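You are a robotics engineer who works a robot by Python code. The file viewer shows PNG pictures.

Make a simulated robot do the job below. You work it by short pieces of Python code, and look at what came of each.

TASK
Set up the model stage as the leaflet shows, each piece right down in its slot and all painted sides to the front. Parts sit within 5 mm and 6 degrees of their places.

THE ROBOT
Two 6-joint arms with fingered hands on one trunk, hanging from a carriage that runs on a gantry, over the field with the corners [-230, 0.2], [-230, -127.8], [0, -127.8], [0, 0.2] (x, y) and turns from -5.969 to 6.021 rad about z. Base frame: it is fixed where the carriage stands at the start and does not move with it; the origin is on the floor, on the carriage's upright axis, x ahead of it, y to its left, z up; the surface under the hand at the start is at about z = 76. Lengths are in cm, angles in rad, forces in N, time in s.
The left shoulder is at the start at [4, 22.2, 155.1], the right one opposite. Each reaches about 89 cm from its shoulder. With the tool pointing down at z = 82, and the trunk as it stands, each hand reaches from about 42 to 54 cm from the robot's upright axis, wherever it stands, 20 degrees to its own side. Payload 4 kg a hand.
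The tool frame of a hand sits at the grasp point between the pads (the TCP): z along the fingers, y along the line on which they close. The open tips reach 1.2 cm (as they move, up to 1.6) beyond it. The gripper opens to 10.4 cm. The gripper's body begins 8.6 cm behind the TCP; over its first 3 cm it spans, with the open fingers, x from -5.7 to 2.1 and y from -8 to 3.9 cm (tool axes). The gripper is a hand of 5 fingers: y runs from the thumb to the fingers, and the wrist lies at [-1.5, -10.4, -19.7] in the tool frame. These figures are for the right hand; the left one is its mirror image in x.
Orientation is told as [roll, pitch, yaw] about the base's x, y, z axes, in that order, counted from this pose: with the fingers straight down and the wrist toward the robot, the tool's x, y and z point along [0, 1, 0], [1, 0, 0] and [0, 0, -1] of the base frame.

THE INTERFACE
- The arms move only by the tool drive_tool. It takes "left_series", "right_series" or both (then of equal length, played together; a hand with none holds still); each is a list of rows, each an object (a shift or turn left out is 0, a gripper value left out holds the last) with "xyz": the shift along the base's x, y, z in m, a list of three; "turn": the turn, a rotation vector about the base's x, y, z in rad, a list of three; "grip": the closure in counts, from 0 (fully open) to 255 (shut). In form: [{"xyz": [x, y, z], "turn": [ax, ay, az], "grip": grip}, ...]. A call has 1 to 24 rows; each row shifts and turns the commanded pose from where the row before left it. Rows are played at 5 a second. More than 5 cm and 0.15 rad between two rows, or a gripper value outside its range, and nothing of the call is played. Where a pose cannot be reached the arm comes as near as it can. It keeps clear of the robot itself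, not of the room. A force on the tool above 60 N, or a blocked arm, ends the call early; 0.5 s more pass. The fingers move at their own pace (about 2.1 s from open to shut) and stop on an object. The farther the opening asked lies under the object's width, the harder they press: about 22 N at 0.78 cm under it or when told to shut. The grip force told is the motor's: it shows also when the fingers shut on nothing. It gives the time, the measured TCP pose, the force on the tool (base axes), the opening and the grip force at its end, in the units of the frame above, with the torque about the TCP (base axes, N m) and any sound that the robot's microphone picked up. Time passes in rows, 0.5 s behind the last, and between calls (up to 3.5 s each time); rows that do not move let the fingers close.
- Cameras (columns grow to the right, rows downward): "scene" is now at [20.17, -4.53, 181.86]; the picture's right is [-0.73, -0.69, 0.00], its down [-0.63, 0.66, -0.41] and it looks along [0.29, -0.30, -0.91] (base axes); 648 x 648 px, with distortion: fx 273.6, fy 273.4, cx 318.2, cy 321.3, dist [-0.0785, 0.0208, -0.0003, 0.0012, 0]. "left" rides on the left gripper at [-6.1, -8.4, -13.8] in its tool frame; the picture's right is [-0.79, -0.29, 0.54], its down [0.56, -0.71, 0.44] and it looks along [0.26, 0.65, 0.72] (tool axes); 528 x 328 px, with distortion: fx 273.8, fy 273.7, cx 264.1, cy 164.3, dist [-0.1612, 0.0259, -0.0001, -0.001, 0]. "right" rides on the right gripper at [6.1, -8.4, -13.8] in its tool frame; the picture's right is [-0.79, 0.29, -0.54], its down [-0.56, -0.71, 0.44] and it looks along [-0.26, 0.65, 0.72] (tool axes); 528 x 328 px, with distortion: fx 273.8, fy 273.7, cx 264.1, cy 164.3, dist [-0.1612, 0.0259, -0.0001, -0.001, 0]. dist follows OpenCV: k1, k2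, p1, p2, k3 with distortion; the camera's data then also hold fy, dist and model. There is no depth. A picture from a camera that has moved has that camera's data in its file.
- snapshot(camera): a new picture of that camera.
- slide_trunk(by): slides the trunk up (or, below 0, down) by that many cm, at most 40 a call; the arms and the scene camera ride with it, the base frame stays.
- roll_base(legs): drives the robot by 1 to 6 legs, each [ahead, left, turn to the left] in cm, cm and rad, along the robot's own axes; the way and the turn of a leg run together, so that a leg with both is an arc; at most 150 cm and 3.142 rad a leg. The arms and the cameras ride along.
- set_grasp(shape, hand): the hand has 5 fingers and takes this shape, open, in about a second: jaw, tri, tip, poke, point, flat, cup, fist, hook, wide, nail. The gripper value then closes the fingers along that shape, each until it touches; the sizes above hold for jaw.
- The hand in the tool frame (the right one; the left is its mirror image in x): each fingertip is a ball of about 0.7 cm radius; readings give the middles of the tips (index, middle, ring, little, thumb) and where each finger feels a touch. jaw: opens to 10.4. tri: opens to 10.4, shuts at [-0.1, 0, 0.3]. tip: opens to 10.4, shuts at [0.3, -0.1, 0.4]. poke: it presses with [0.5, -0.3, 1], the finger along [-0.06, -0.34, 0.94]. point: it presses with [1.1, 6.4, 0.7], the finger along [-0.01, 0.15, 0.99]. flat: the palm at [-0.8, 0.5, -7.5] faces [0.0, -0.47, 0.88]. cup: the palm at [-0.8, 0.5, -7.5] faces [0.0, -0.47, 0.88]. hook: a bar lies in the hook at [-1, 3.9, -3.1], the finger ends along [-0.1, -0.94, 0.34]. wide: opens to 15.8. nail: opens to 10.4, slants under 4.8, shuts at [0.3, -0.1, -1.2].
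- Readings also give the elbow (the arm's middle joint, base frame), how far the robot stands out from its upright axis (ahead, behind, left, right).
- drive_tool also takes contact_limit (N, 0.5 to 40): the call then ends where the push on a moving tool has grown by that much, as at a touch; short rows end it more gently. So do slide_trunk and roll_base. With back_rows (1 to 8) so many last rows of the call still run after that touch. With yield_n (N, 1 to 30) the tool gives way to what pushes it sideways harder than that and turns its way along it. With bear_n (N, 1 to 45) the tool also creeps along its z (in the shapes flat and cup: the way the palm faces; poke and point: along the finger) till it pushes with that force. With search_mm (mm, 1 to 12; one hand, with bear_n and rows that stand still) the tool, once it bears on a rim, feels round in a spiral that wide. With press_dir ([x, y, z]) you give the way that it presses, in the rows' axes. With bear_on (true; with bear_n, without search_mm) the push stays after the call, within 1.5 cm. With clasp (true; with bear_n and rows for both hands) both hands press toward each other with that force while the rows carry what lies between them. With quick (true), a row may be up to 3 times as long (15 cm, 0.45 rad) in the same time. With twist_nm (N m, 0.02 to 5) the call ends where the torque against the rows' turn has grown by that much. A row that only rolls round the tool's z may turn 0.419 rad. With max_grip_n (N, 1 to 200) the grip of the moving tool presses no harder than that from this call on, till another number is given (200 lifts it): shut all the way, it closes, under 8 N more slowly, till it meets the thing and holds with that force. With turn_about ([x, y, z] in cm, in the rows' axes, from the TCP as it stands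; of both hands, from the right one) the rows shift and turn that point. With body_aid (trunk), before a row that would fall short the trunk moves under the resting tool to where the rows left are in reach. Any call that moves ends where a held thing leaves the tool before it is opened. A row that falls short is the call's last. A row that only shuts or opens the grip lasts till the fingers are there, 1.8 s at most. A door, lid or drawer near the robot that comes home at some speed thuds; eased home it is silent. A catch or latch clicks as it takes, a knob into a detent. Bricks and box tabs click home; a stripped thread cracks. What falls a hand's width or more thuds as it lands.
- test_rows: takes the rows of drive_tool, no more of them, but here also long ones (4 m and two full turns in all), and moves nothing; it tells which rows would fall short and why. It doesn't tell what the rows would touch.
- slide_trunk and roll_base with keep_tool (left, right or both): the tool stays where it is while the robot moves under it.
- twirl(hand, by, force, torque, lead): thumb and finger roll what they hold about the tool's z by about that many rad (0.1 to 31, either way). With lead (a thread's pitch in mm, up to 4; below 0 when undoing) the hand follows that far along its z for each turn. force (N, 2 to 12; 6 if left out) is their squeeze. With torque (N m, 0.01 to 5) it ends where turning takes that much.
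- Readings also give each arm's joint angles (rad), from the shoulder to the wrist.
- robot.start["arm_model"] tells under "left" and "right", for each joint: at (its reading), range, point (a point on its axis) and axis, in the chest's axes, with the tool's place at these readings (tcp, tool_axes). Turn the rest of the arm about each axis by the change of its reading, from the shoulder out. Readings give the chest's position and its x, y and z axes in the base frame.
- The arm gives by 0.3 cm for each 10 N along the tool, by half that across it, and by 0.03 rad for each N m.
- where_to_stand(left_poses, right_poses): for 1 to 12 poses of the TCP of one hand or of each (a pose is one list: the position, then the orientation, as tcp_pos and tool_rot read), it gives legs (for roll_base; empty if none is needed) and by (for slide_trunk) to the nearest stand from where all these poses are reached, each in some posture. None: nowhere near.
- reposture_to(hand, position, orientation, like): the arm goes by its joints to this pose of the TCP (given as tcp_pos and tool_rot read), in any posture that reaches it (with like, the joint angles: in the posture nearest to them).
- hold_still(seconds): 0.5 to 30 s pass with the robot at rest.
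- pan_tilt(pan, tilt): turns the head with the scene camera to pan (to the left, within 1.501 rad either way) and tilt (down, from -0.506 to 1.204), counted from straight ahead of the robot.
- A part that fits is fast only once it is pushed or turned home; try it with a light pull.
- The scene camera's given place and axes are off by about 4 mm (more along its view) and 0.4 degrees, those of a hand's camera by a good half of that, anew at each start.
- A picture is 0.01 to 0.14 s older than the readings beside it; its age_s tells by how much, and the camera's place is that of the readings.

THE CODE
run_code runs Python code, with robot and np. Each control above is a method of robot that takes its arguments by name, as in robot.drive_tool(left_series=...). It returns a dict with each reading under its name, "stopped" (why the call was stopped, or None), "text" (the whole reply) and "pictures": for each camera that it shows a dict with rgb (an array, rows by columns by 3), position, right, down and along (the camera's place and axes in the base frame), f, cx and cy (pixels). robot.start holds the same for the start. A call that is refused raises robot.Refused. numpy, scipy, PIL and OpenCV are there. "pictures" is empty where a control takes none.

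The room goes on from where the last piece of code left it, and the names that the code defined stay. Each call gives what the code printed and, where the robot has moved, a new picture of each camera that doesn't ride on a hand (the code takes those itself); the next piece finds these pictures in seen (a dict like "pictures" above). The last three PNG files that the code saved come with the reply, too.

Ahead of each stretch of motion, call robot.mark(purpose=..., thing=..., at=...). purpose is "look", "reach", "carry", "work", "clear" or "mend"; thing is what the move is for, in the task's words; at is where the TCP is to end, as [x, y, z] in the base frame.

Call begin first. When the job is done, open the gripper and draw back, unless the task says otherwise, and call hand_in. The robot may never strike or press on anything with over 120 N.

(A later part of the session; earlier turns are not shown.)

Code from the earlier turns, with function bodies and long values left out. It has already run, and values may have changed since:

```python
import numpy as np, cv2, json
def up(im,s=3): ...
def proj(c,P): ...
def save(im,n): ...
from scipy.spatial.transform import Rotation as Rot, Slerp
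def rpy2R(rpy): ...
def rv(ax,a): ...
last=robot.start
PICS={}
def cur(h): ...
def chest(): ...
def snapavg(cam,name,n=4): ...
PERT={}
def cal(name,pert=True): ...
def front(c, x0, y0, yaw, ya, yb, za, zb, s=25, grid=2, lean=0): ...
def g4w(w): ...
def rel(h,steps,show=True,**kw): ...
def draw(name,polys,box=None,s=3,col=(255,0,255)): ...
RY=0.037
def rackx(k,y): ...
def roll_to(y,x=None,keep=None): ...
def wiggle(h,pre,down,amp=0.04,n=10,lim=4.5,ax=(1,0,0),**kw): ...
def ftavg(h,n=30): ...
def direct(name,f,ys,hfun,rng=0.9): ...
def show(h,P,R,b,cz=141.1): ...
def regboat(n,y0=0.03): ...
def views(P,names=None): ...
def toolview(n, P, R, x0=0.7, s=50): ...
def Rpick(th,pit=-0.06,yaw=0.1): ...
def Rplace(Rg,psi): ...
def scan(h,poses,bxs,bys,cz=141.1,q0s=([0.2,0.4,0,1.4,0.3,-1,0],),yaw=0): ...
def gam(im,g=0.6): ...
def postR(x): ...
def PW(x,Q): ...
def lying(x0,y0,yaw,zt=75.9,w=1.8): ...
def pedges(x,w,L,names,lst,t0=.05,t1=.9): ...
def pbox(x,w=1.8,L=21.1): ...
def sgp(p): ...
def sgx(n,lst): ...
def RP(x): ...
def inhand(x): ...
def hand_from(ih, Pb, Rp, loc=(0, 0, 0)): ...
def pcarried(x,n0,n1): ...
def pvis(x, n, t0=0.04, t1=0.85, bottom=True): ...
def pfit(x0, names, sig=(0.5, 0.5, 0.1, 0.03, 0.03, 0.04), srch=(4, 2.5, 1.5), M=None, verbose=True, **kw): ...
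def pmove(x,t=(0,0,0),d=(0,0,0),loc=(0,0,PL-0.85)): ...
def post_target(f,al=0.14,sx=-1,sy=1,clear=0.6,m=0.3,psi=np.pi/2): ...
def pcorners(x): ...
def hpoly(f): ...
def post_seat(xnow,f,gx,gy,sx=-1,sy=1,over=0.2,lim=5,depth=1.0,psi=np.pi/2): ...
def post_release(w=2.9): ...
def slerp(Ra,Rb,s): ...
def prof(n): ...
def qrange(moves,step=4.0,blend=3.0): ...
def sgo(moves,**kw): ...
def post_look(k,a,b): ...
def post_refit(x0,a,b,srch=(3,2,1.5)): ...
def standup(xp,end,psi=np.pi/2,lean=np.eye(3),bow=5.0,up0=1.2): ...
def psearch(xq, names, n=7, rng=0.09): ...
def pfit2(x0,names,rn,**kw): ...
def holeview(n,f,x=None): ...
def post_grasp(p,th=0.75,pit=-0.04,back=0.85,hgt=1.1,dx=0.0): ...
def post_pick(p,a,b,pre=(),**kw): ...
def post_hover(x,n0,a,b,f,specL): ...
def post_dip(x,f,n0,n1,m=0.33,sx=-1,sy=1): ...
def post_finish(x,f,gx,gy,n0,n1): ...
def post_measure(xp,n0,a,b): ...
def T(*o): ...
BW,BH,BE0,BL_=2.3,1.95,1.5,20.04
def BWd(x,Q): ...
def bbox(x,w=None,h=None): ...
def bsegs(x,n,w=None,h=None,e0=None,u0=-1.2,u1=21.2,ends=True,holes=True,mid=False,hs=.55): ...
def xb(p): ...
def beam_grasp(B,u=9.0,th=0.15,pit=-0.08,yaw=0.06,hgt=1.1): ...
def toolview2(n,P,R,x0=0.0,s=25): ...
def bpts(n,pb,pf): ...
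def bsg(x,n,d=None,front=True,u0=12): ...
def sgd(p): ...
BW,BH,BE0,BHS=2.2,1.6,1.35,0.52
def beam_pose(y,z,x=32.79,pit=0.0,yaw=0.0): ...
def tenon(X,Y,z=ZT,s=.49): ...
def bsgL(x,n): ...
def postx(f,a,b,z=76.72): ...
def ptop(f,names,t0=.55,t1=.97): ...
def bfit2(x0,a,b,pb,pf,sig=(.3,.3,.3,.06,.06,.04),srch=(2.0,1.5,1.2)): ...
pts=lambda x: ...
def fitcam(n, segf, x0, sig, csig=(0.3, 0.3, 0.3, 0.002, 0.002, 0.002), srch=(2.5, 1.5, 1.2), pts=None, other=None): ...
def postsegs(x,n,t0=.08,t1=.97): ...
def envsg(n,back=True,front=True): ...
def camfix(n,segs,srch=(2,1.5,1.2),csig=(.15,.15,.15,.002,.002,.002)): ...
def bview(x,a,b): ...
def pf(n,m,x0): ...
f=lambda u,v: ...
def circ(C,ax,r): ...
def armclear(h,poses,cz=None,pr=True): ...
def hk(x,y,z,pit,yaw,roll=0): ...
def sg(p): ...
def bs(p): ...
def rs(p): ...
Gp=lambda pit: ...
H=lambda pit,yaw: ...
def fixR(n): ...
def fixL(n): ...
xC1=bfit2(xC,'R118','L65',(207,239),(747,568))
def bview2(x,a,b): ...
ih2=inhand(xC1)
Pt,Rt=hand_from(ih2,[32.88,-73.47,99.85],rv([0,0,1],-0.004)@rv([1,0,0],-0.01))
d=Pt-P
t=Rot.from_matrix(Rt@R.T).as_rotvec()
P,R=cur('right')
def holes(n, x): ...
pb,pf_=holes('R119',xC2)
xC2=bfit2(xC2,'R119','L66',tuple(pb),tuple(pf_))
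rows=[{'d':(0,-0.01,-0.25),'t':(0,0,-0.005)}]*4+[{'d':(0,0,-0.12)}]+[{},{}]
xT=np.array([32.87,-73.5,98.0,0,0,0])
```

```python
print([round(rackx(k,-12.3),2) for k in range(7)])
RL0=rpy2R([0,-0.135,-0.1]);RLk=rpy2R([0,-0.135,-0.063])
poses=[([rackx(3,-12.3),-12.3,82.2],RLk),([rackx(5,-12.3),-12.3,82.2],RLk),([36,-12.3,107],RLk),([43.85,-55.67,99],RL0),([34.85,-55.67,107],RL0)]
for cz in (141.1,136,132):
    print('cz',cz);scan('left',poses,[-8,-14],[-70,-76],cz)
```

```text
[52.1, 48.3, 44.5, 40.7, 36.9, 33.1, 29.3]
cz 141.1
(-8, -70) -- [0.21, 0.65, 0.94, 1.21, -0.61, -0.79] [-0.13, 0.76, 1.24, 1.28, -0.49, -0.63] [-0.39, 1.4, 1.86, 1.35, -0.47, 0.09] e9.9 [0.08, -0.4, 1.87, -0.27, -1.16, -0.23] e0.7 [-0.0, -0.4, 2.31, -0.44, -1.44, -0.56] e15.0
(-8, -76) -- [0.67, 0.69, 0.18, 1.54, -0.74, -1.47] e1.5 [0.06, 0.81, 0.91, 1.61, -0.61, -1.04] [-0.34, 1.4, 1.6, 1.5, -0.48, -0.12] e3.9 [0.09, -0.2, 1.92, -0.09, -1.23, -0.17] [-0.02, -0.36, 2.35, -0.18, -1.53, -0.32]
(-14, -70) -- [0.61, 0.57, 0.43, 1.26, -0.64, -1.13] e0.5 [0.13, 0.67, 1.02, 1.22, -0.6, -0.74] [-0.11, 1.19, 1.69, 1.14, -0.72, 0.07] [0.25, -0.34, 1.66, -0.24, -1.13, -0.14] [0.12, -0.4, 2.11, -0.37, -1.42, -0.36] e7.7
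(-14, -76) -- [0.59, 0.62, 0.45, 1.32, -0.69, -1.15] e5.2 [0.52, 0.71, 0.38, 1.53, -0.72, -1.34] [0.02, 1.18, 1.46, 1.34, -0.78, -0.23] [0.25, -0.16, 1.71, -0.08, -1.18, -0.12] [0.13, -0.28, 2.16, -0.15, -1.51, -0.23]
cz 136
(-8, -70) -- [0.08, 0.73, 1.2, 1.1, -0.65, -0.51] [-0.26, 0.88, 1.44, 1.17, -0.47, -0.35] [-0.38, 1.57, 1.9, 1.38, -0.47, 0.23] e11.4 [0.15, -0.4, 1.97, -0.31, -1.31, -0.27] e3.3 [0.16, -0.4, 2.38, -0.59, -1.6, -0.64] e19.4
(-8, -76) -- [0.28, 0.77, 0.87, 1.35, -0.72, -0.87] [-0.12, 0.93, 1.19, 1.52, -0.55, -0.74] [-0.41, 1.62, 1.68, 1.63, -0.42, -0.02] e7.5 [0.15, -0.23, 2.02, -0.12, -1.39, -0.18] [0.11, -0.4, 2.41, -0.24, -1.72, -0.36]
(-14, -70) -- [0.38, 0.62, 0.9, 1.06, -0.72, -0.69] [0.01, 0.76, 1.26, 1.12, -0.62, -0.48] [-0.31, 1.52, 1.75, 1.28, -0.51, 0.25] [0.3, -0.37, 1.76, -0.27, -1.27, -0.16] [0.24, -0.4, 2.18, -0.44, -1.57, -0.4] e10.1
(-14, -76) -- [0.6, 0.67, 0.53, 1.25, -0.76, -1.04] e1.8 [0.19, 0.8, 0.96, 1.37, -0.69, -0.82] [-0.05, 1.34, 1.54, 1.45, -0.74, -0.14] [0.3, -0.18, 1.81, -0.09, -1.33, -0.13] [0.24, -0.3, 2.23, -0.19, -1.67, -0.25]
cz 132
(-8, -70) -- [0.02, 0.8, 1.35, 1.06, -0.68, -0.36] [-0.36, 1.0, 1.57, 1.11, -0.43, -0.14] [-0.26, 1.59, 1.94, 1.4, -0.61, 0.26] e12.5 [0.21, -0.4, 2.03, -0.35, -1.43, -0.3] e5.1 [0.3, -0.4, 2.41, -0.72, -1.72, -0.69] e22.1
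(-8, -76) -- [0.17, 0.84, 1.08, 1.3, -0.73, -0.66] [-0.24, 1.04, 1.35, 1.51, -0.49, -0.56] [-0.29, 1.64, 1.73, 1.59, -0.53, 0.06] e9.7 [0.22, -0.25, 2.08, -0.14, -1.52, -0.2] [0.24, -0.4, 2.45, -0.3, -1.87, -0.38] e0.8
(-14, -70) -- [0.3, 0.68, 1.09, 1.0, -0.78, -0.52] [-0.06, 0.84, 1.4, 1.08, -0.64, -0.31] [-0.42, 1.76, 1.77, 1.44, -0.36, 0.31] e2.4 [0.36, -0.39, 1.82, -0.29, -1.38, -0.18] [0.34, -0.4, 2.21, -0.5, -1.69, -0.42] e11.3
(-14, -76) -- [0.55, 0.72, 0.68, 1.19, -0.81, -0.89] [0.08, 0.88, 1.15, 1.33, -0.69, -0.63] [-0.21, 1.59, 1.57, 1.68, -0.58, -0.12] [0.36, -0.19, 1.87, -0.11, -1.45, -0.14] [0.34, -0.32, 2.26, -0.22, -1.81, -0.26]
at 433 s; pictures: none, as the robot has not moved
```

```python
pk=[([rackx(3,-12.3),-12.3,82.2],RLk),([rackx(5,-12.3),-12.3,82.2],RLk),([40,-14,96],RLk),([38,-22,107],RLk),([40,-36,107],RLk)]
pl=[([43.85,-55.67,99],RL0),([43.85,-55.67,107],RL0),([34.85,-55.67,99],RL0),([34.85,-55.67,107],RL0)]
for cz in (141.1,):
    print('pick',cz);scan('left',pk,[-12,-15],[-52,-58,-64],cz)
    print('place');scan('left',pl,[-12,-15,-18],[-80,-84],cz)
```

```text
pick 141.1
(-12, -52) -- [0.11, 0.3, 1.3, 0.47, -0.65, -0.23] [-0.14, 0.36, 1.55, 0.45, -0.63, -0.12] [0.03, 0.4, 1.8, 0.39, -1.03, 0.03] [0.11, 0.19, 2.15, 0.19, -1.47, 0.06] [0.2, -0.4, 2.02, -0.32, -1.41, -0.24] e2.0
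(-12, -58) -- [0.15, 0.42, 1.19, 0.68, -0.63, -0.37] [-0.12, 0.5, 1.45, 0.66, -0.58, -0.22] [0.02, 0.57, 1.71, 0.56, -0.93, 0.02] [0.05, 0.5, 2.12, 0.42, -1.33, 0.2] [0.2, -0.19, 2.07, -0.11, -1.48, -0.14]
(-12, -64) OK [0.24, 0.52, 1.02, 0.93, -0.62, -0.59] [-0.07, 0.61, 1.32, 0.93, -0.55, -0.4] [0.04, 0.7, 1.59, 0.75, -0.85, -0.06] [-0.03, 0.78, 2.05, 0.61, -1.13, 0.3] [0.18, 0.08, 2.08, 0.11, -1.48, -0.01]
(-15, -52) -- [0.21, 0.28, 1.18, 0.48, -0.64, -0.28] [-0.05, 0.34, 1.46, 0.46, -0.64, -0.16] [0.13, 0.36, 1.69, 0.38, -1.03, -0.02] [0.19, 0.17, 2.05, 0.18, -1.45, 0.03] [0.27, -0.39, 1.91, -0.3, -1.39, -0.18]
(-15, -58) OK [0.27, 0.39, 1.06, 0.7, -0.62, -0.44] [-0.02, 0.47, 1.36, 0.67, -0.6, -0.27] [0.14, 0.51, 1.61, 0.55, -0.96, -0.05] [0.15, 0.43, 2.02, 0.39, -1.35, 0.13] [0.27, -0.17, 1.96, -0.1, -1.45, -0.11]
(-15, -64) OK [0.39, 0.48, 0.83, 0.95, -0.61, -0.7] [0.05, 0.57, 1.22, 0.93, -0.58, -0.47] [0.16, 0.64, 1.49, 0.73, -0.89, -0.15] [0.11, 0.66, 1.95, 0.59, -1.2, 0.18] [0.26, 0.07, 1.98, 0.11, -1.45, -0.02]
place
(-12, -80) OK [0.19, -0.05, 1.8, 0.03, -1.21, -0.11] [0.29, -0.05, 1.95, 0.02, -1.45, -0.1] [-0.06, -0.07, 2.09, 0.03, -1.26, -0.13] [0.06, -0.08, 2.25, 0.01, -1.54, -0.13]
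(-12, -84) OK [0.18, 0.08, 1.8, 0.15, -1.2, -0.08] [0.28, 0.1, 1.95, 0.16, -1.44, -0.04] [-0.08, 0.12, 2.09, 0.16, -1.23, -0.03] [0.03, 0.15, 2.26, 0.18, -1.5, 0.02]
(-15, -80) OK [0.27, -0.04, 1.68, 0.04, -1.18, -0.11] [0.36, -0.05, 1.83, 0.03, -1.42, -0.09] [0.03, -0.06, 2.0, 0.03, -1.25, -0.12] [0.14, -0.07, 2.15, 0.01, -1.52, -0.11]
(-15, -84) OK [0.27, 0.08, 1.68, 0.15, -1.17, -0.09] [0.35, 0.09, 1.83, 0.15, -1.41, -0.06] [0.01, 0.11, 2.0, 0.16, -1.23, -0.05] [0.12, 0.13, 2.16, 0.17, -1.49, -0.0]
(-18, -80) OK [0.36, -0.04, 1.56, 0.04, -1.14, -0.1] [0.44, -0.04, 1.71, 0.03, -1.37, -0.09] [0.11, -0.05, 1.9, 0.03, -1.23, -0.11] [0.21, -0.06, 2.05, 0.02, -1.49, -0.11]
(-18, -84) OK [0.36, 0.07, 1.56, 0.15, -1.14, -0.1] [0.43, 0.08, 1.71, 0.15, -1.37, -0.07] [0.1, 0.09, 1.9, 0.15, -1.22, -0.06] [0.2, 0.11, 2.06, 0.17, -1.47, -0.02]
at 433 s; pictures: none, as the robot has not moved
```

```python
c,Rc=chest();Pro=c+np.array([39.5,-18,-38.3]);Rro=rpy2R([0.6,-0.3,0.45])
robot.mark(purpose='clear',thing='second beam',at=[float(v) for v in Pro.round(1)])
rel('right',[{'g':g4w(3.4)},{'d':(0,0,0.7)},{'d':(0,0,2.0)}])
snapavg('right','R122');snapavg('left','L69');PERT['R122']=PERT['R119'].copy();PERT['L69']=PERT['L66'].copy()
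xT=np.array([32.87,-73.5,98.05,0,0,0]);pol=bbox(xT)
save(np.vstack([draw('R122',pol,s=2),draw('L69',pol,box=(335,35,467,110),s=8)]),'a.png')
P,R=cur('right')
Plp=c+np.array([51.5,49.7,-51.5])
mv={'right':[(P+[0,0,3.5],R),(np.array([32,-63,107]),slerp(R,Rro,.6)),(Pro,Rro)],'left':[(Plp,RLk)]};print(Plp,qrange(mv))
```

```text
t 434.8 stop=None right [42.07, -73.68, 102.32] [0.14, -0.071, -1.536] F [-0.3, 0.5, 0.8] T [-0.02, -0.02, 0.02] w 3.49 gf 0.0
right 19 min [-0.25 -0.1   0.    1.37 -0.78 -1.7  -0.11] max [ 0.49  0.52  0.    2.31  1.23 -0.99  1.45] err 0.00
left 19 min [-0.17  0.45  0.    1.43  0.75 -1.08 -0.22] max [ 0.07  0.64  0.    2.14  1.2  -0.75 -0.12] err 0.01
[36.67 11.42 89.57] True
at 435 s; pictures: scene, a.png
```

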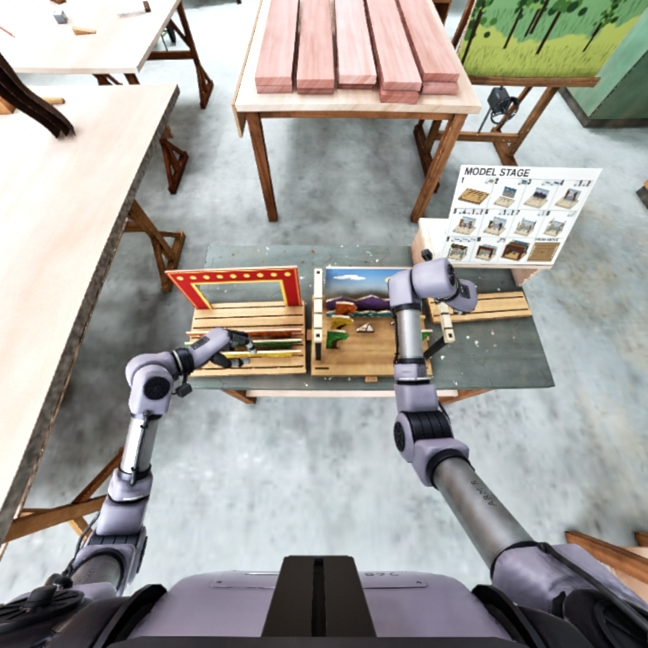

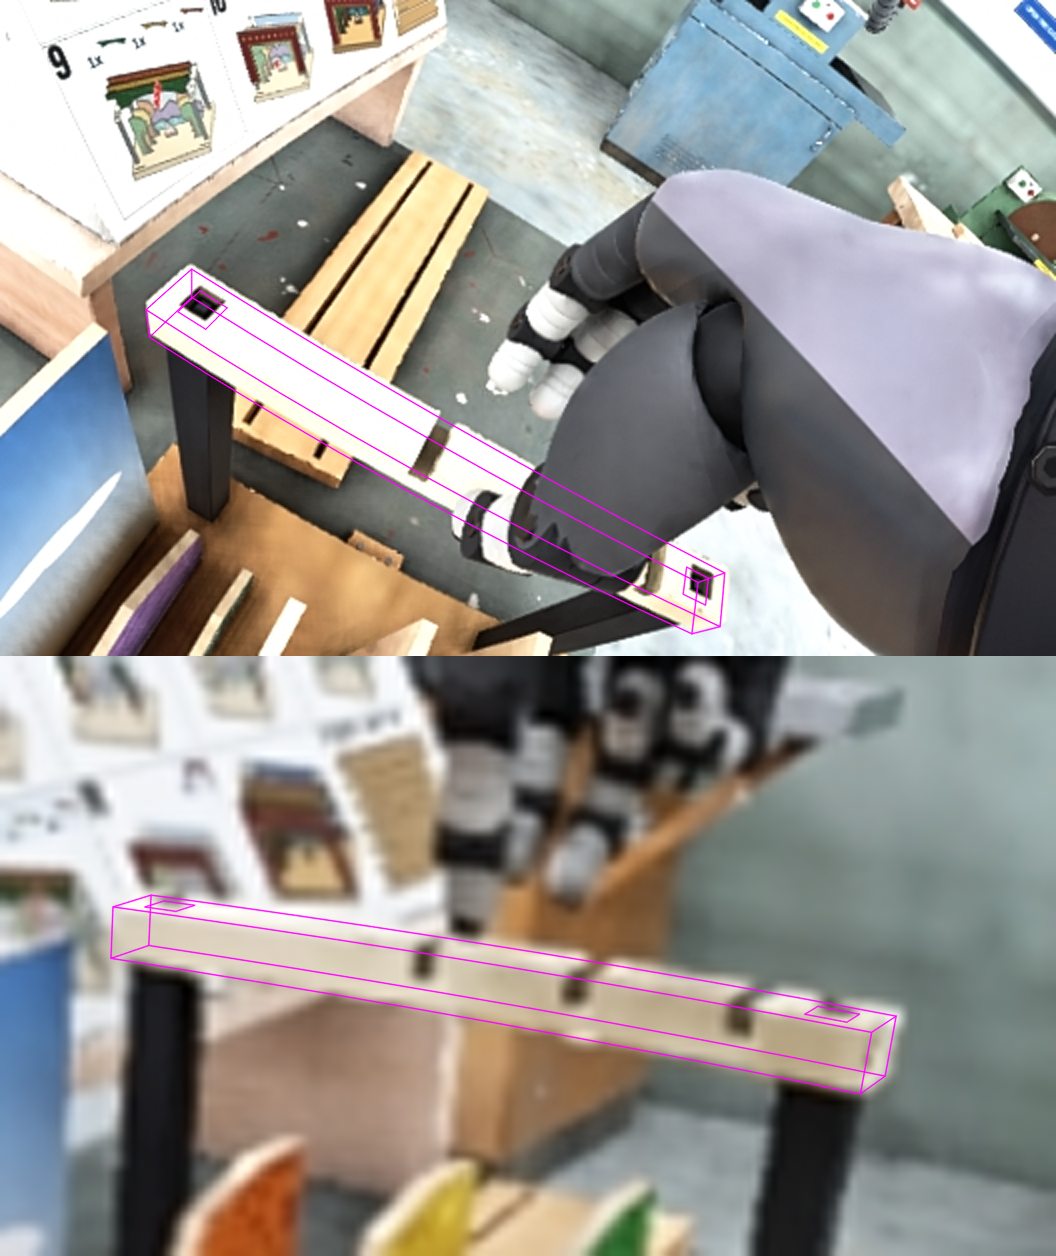

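```python
robot.mark(purpose='reach',thing='orange border',at=[40.7,-12.3,82.2])
r_=sgo(mv,step=4.5,grip={'left':g4w(2.4)})
roll_to(-62,-13)
snapavg('left','L70');snapavg('right','R123');snapavg('scene','S15')
save(np.vstack([gam(np.array(up(PICS['L70']['rgb'],2)),.8),gam(np.array(up(PICS['R123']['rgb'],2)),.8)]),'a.png')
```

```text
right 17 min [-0.25 -0.1   0.    1.38 -0.78 -1.69 -0.11] max [ 0.49  0.52  0.    2.31  1.23 -0.99  1.45] err 0.01
left 17 min [-0.17  0.45  0.    1.43  0.75 -1.08 -0.22] max [ 0.07  0.64  0.    2.14  1.2  -0.75 -0.12] err 0.00
 check right n 17 min margin 0.21 max err 0.01 max dq 0.19 q_end [-0.24  0.52  0.    2.2   1.23 -1.01 -0.11]
 check left n 17 min margin 0.37 max err 0.00 max dq 0.07 q_end [ 0.07  0.59  0.    1.43  0.75 -0.75 -0.22]
t 438.6 stopped=None base [-15.07, -37.77, 0.004] chest [-14.83, -38.27, 141.08]
 left pos [36.8, 11.61, 89.52] rot [-0.003, -0.131, -0.062] F [-0.3, -0.3, 0.1] T [0.01, 0.01, 0.03] w 2.63 gf 0.1
 right pos [24.62, -56.16, 102.83] rot [0.598, -0.3, 0.449] F [-0.9, 0.9, 0.2] T [0.03, -0.05, -0.01] w 3.49 gf 0.1
  left joints allow a turn about the tool's z of: [1.222, -2.618]
  right joints allow a turn about the tool's z of: [1.222, -1.571]
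  err right [-0.05  0.12  0.06] [-0.002 -0.001 -0.002] fk [ 0.06  0.04 -0.05]
  err left [ 0.13  0.19 -0.05] [-0.003  0.004  0.001] fk [ 0.22 -0.03 -0.1 ]
roll t 440.7 None [-13.13, -62.37, 141.13] [1.0, 0.0055, 0.0] L [38.56, -12.58, 89.51] R [26.47, -80.24, 102.76]
at 441 s; pictures: scene, a.png
```

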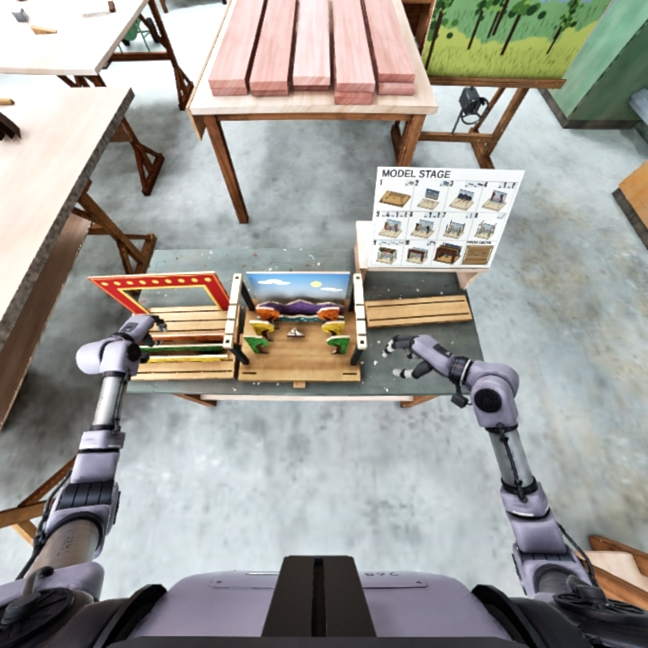

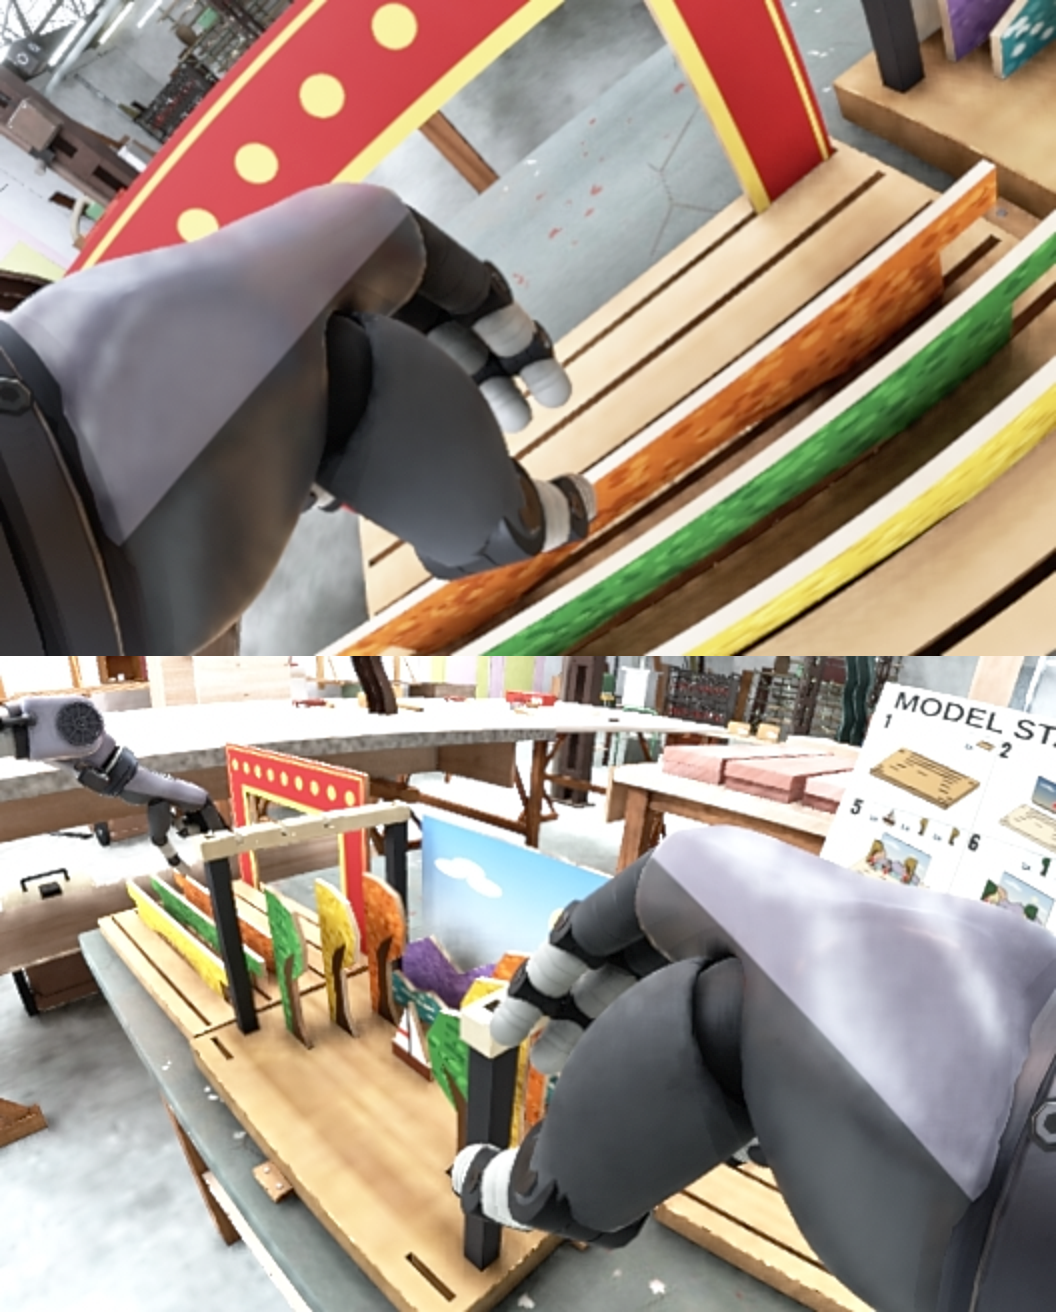

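```python
print(RY)
X3=rackx(3,-12.3)-0.3;X5=rackx(5,-12.3)-0.3
a=front(cal('L70'),X3,-12.3,RY,10,-34,76,85,s=24);b=front(cal('L58'),X5,-12.3,RY,10,-34,76,85,s=24);c_=front(cal('L65'),X5,-12.3,RY,10,-34,76,85,s=24);d_=front(cal('S14'),X5,-12.3,RY,10,-34,76,85,s=24);e_=front(cal('S7'),X5,-12.3,RY,10,-34,76,85,s=24)
save(np.vstack([a,b,c_,d_,e_]),'a.png')
```

```text
0.037
at 441 s; pictures: a.png
```

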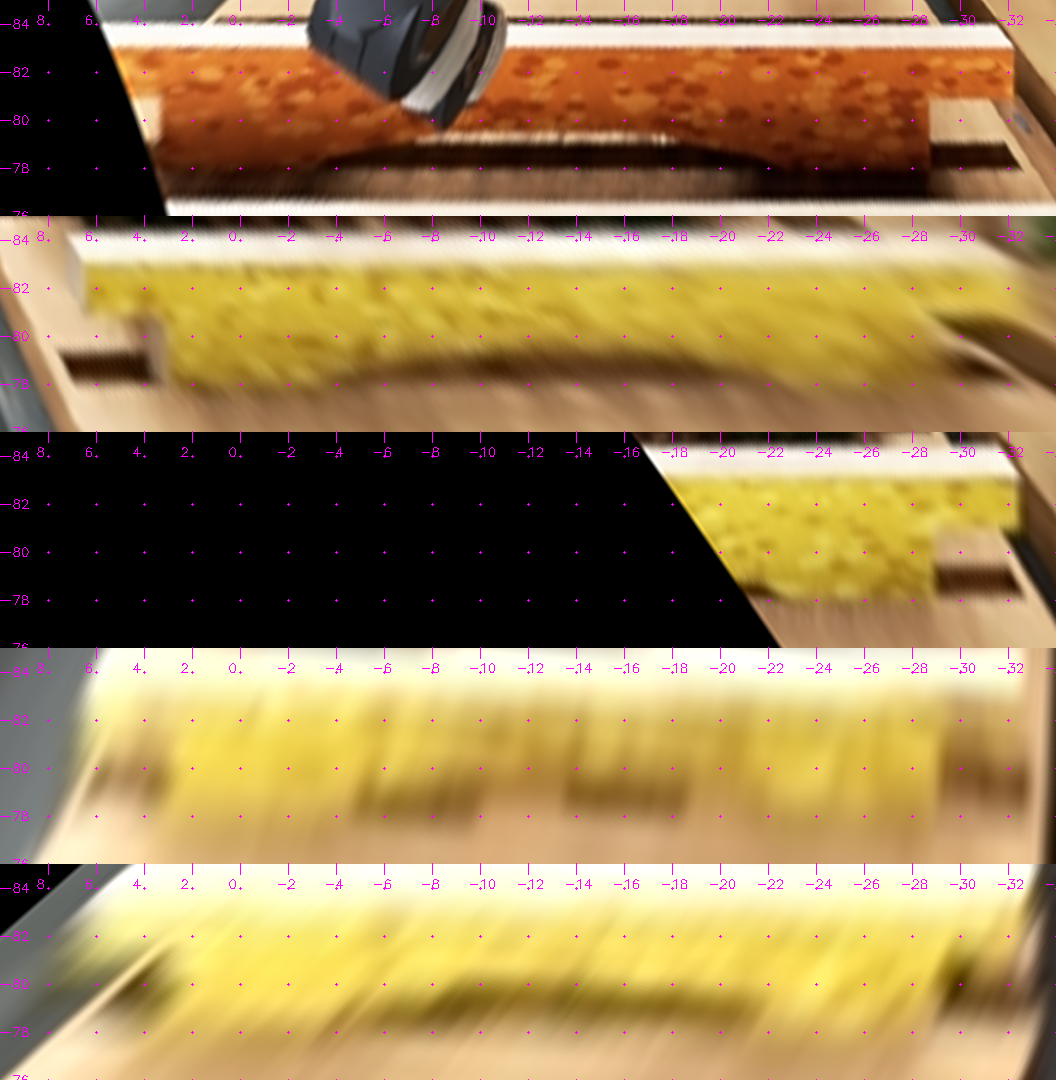

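```python
Yy=-12.9;Xy=rackx(5,Yy)
robot.mark(purpose='reach',thing='yellow border',at=[round(Xy,1),Yy,82.2])
Pg=np.array([Xy-0.04,Yy,82.22])
r_=sgo({'left':[(Pg+[0.6,0,4.2],RLk),(Pg+[0,0,2.6],RLk)]},step=2.5,grip={'left':g4w(1.85)})
snapavg('left','L71');snapavg('right','R124')
def bord(x):
    # x: top centre (mid thickness), roll,pitch,yaw ; returns outlines front/back
    o=np.array([[19.5,0],[19.5,-2.05],[16,-2.05],[16,-6.4],[-16,-6.4],[-16,-2.05],[-19.5,-2.05],[-19.5,0],[19.5,0]])
    return [BWd(x,np.c_[np.full(9,s),o]) for s in(-.3,.3)]
xY=np.array([Xy,Yy,83.05,0,0,RY]);xG=np.array([rackx(4,-12.7),-12.7,83.05,0,0,RY]);xO=np.array([rackx(3,-12.72),-12.72,83.05,0,0,RY])
save(np.vstack([draw('L71',bord(xY)+bord(xG)+bord(xO),s=2),draw('R124',bord(xY),box=(30,40,206,170),s=6)[:600]]),'a.png')
P,R=cur('left');print((np.array(last['left_fingertips'])@R.T+P).round(2)[[0,1,4]])
```

```text
left 4 min [-0.08  0.59  0.    1.43  0.75 -0.73 -0.25] max [ 0.04  0.61  0.    1.46  0.78 -0.61 -0.21] err 0.00
 check left n 4 min margin 0.99 max err 0.00 max dq 0.07 q_end [-0.08  0.59  0.    1.44  0.78 -0.61 -0.25]
t 441.9 stopped=None base [-13.11, -62.42, 0.004] chest [-13.12, -62.4, 141.13]
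 left pos [33.17, -12.95, 84.89] rot [-0.003, -0.133, -0.061] F [-0.1, 0.0, 0.5] T [0.01, 0.0, 0.0] w 1.7 gf 0.0
 right pos [26.49, -80.26, 102.77] rot [0.599, -0.302, 0.449] F [-0.4, 1.0, -0.4] T [0.02, 0.0, 0.03] w 3.49 gf 0.1
  left joints allow a turn about the tool's z of: [1.396, -2.967]
  err left [ 0.09 -0.05  0.07] [-0.003  0.002  0.002] fk [ 0.03 -0.08  0.08]
[[ 34.86 -13.73  84.67]
 [ 34.93 -12.09  84.68]
 [ 31.55 -12.88  84.38]]
at 442 s; pictures: scene, a.png
```

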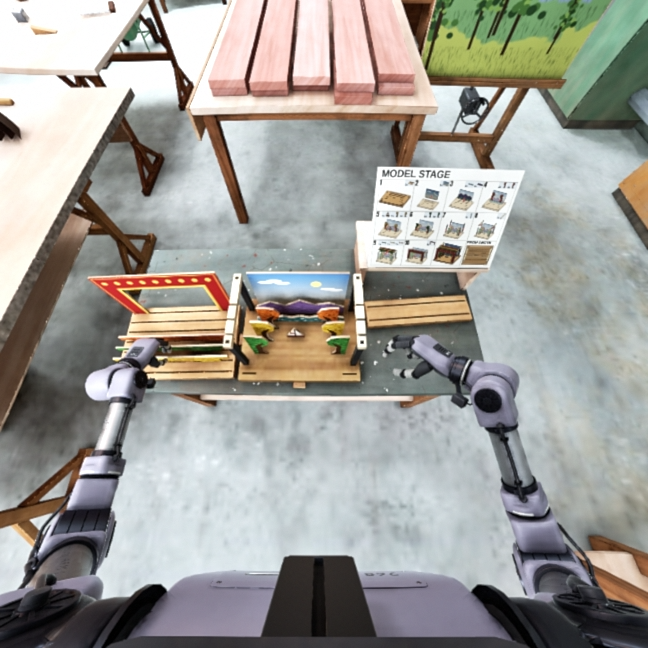

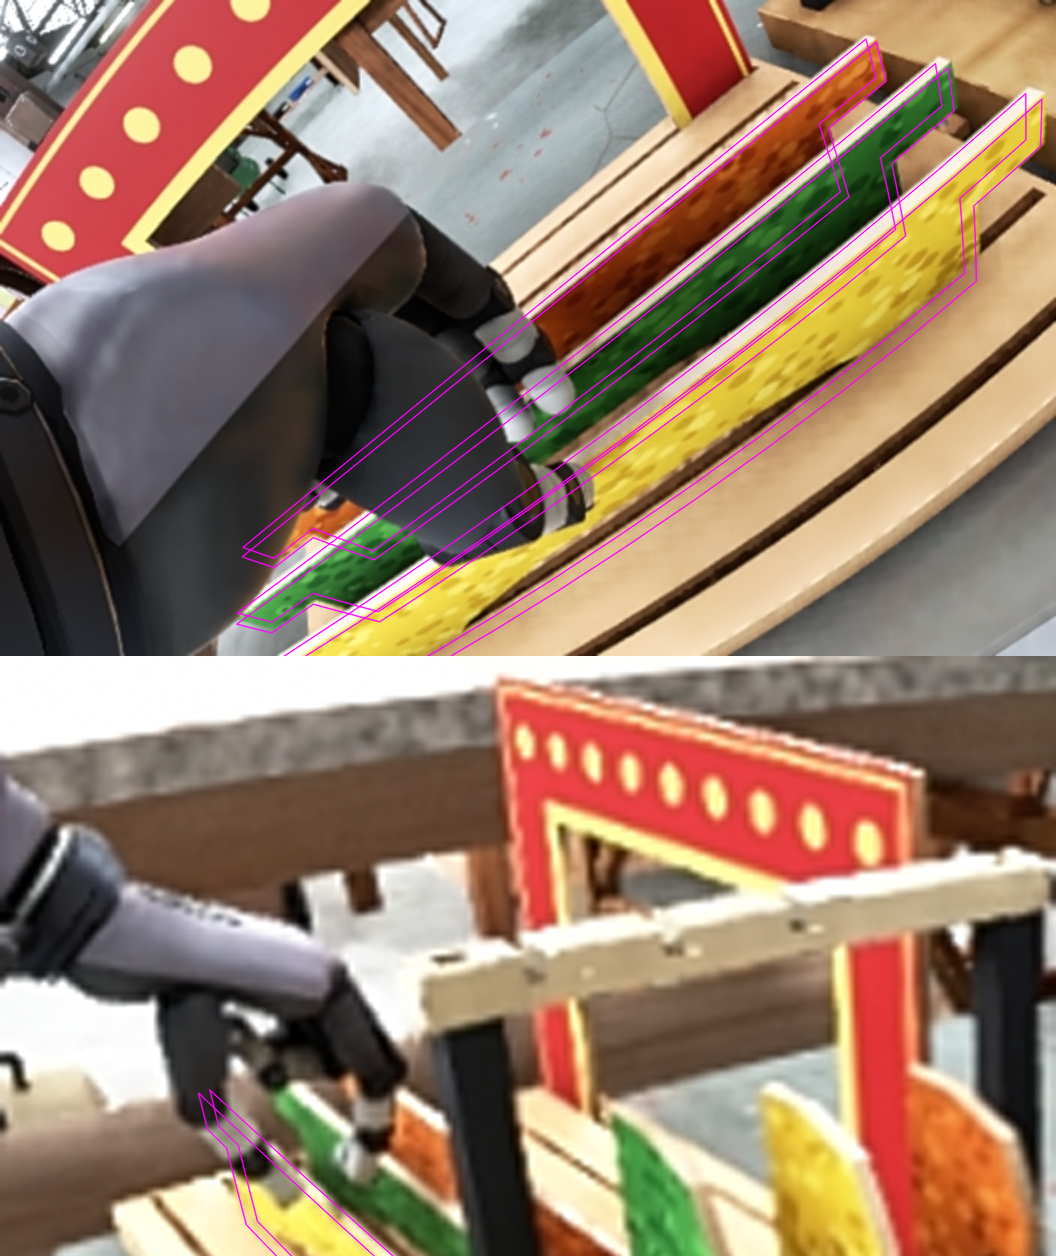

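```python
r_=rel('left',[{'d':(0,0,-0.9)},{'d':(0,0,-0.9)},{'d':(0,0,-0.85)}],contact_limit=4)
if not r_['stopped']:
    r_=rel('left',[{'g':255},{}])
    print(last['left_fingertips']);snapavg('left','L72')
    robot.mark(purpose='carry',thing='yellow border into the middle notches',at=[39.35,-55.7,99.9])
    r_=rel('left',[{'d':(0,0,0.4)},{'d':(0,0,0.8)},{'d':(0,0,1.0)},{'d':(0,0,1.0)}],contact_limit=8)
    snapavg('left','L73');snapavg('right','R125')
    P,R=cur('left');st=PICS['L72']['state'];P0=np.array(st['left_tcp_pos']);R0_=rpy2R(st['left_tool_rot'])
    ihY=(R0_.T@(xY[:3]+[0.08,0,0]-P0),R0_.T@RP(xY))
    def xcar(ih,h='left'):
        P,R=cur(h);return np.r_[P+R@ih[0],Rot.from_matrix(R@ih[1]).as_euler('xyz')]
    xc=xcar(ihY)
    save(np.vstack([draw('L72',bord(xY+[0.08,0,0,0,0,0]),s=2),draw('L73',bord(xc),s=2)]),'a.png')
```

```text
t 443.3 stop=None left [33.1, -12.91, 82.28] [-0.003, -0.133, -0.061] F [-2.6, -0.2, 1.7] T [0.01, -0.08, 0.0] w 1.83 gf 0.0
    left_touch [None, [1.13, 3.85, -0.5], None, None, None]
t 445.0 stop=None left [33.05, -12.99, 82.22] [-0.003, -0.131, -0.061] F [-0.3, 0.0, 0.1] T [-0.03, 0.0, 0.01] w 0.11 gf 22.2
    left_mean force [-0.1, 0.01, 0.43]
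    left_touch [[-0.65, 0.21, 0.41], [1.02, 0.08, 0.31], None, None, [-0.04, -0.41, 0.31]]
    right_mean force [0.2, -0.01, -0.12]
[[-0.59, 0.7, 0.37], [0.97, 0.48, 0.35], [2.57, -0.71, -6.13], [4.24, -1.03, -6.67], [0.0, -0.84, 0.17]]
t 446.7 stop=None left [33.07, -12.9, 85.55] [-0.003, -0.131, -0.061] F [0.7, -0.9, -0.3] T [-0.02, -0.04, -0.01] w 0.08 gf 22.2
    left_touch [[-0.63, 0.22, 0.4], [1.02, 0.1, 0.35], None, None, [-0.05, -0.38, 0.23]]
at 447 s; pictures: scene, a.png
```

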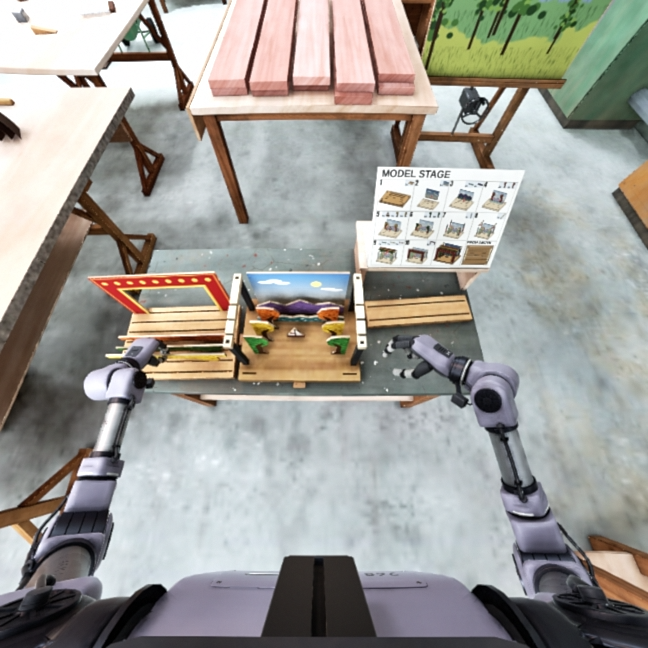

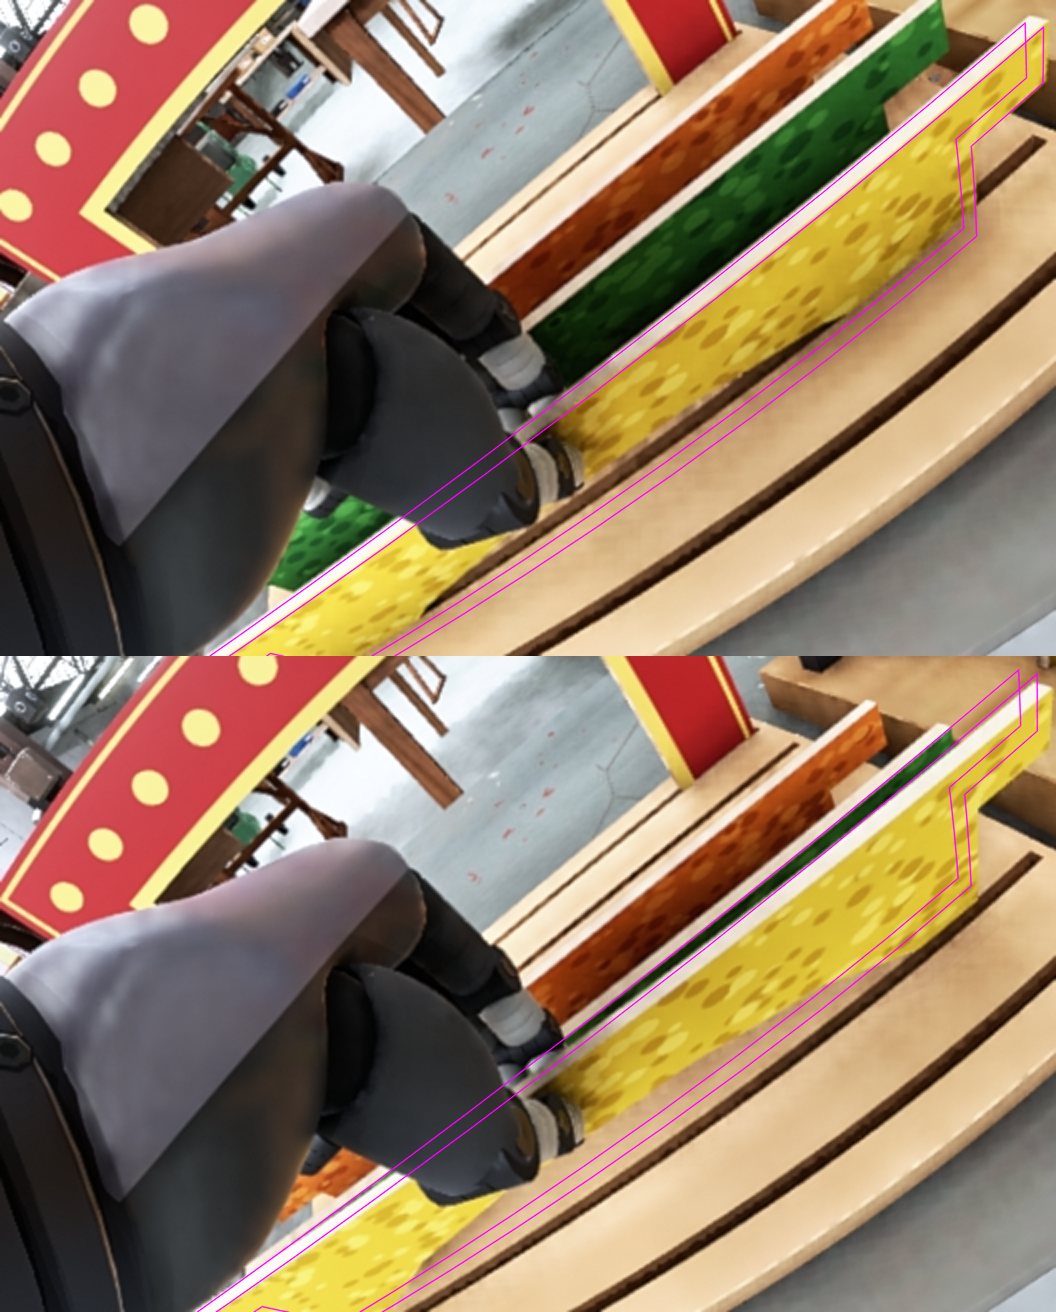

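```python
RLp_=rpy2R([0,-0.131,-0.07])
w=[([35.5,-13.4,98],RLk),([37.5,-16,105.5],RLp_),([39,-24,107.8],RLp_),([39.35,-37,107.3],RLp_)]
r_=sgo({'left':w},step=4.0)
roll_to(-81.1,-13.1)
snapavg('left','L74');snapavg('right','R126');snapavg('scene','S16')
xc=xcar(ihY);print(xc.round(3))
xbL=np.array([32.85,-37.87,98.05,0,0,0]);xbR=np.array([32.87,-73.5,98.05,0,0,0])
NU=[2.05,6.55,11.05]
def notch(xb_,k,w=.33):
    u=NU[k];return [BWd(xb_,[[u-w,s,BH],[u-w,s,BH-1],[u+w,s,BH-1],[u+w,s,BH]]) for s in(-1.1,1.1)]+[BWd(xb_,[[u+a,-1.1,BH],[u+a,1.1,BH]]) for a in(-w,w)]
pol=bord(xc)+notch(xbL,1)+notch(xbR,1)
save(np.vstack([draw('L74',pol,s=2),draw('R126',pol,s=2)]),'a.png');save(draw('S16',pol,box=(200,230,420,400),s=5),'b.png')
```

```text
left 13 min [-0.12 -0.04  0.    1.5   0.02 -1.5  -0.18] max [ 0.21  0.85  0.    2.07  0.76 -0.65  0.22] err 0.01
 check left n 13 min margin 0.36 max err 0.01 max dq 0.17 q_end [ 0.21 -0.04  0.    2.06  0.02 -1.5  -0.08]
t 449.8 stopped=None base [-13.11, -62.41, 0.004] chest [-13.13, -62.41, 141.13]
 left pos [39.41, -37.01, 107.25] rot [0.001, -0.136, -0.068] F [0.5, -0.1, -0.5] T [0.0, -0.01, 0.0] w 0.05 gf 21.8
 right pos [26.47, -80.26, 102.76] rot [0.599, -0.302, 0.449] F [-0.8, -0.4, -0.6] T [0.0, 0.0, -0.01] w 3.49 gf 0.1
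  left_touch: [[-0.57, 0.15, 0.29], [0.94, 0.13, 0.3], None, None, [0.07, -0.38, 0.31]]
  left joints allow a turn about the tool's z of: [1.571, -0.175]
  err left [ 0.06 -0.01 -0.05] [ 0.001 -0.005  0.002] fk [-0.09 -0.16 -0.08]
roll t 451.6 None [-13.07, -80.81, 141.21] [1.0, 0.0055, -0.0001] L [39.42, -55.64, 107.17] R [26.55, -98.84, 102.81]
[ 3.95680e+01 -5.55540e+01  1.08001e+02  3.00000e-03 -5.00000e-03
  2.90000e-02]
at 452 s; pictures: scene, a.png, b.png
```

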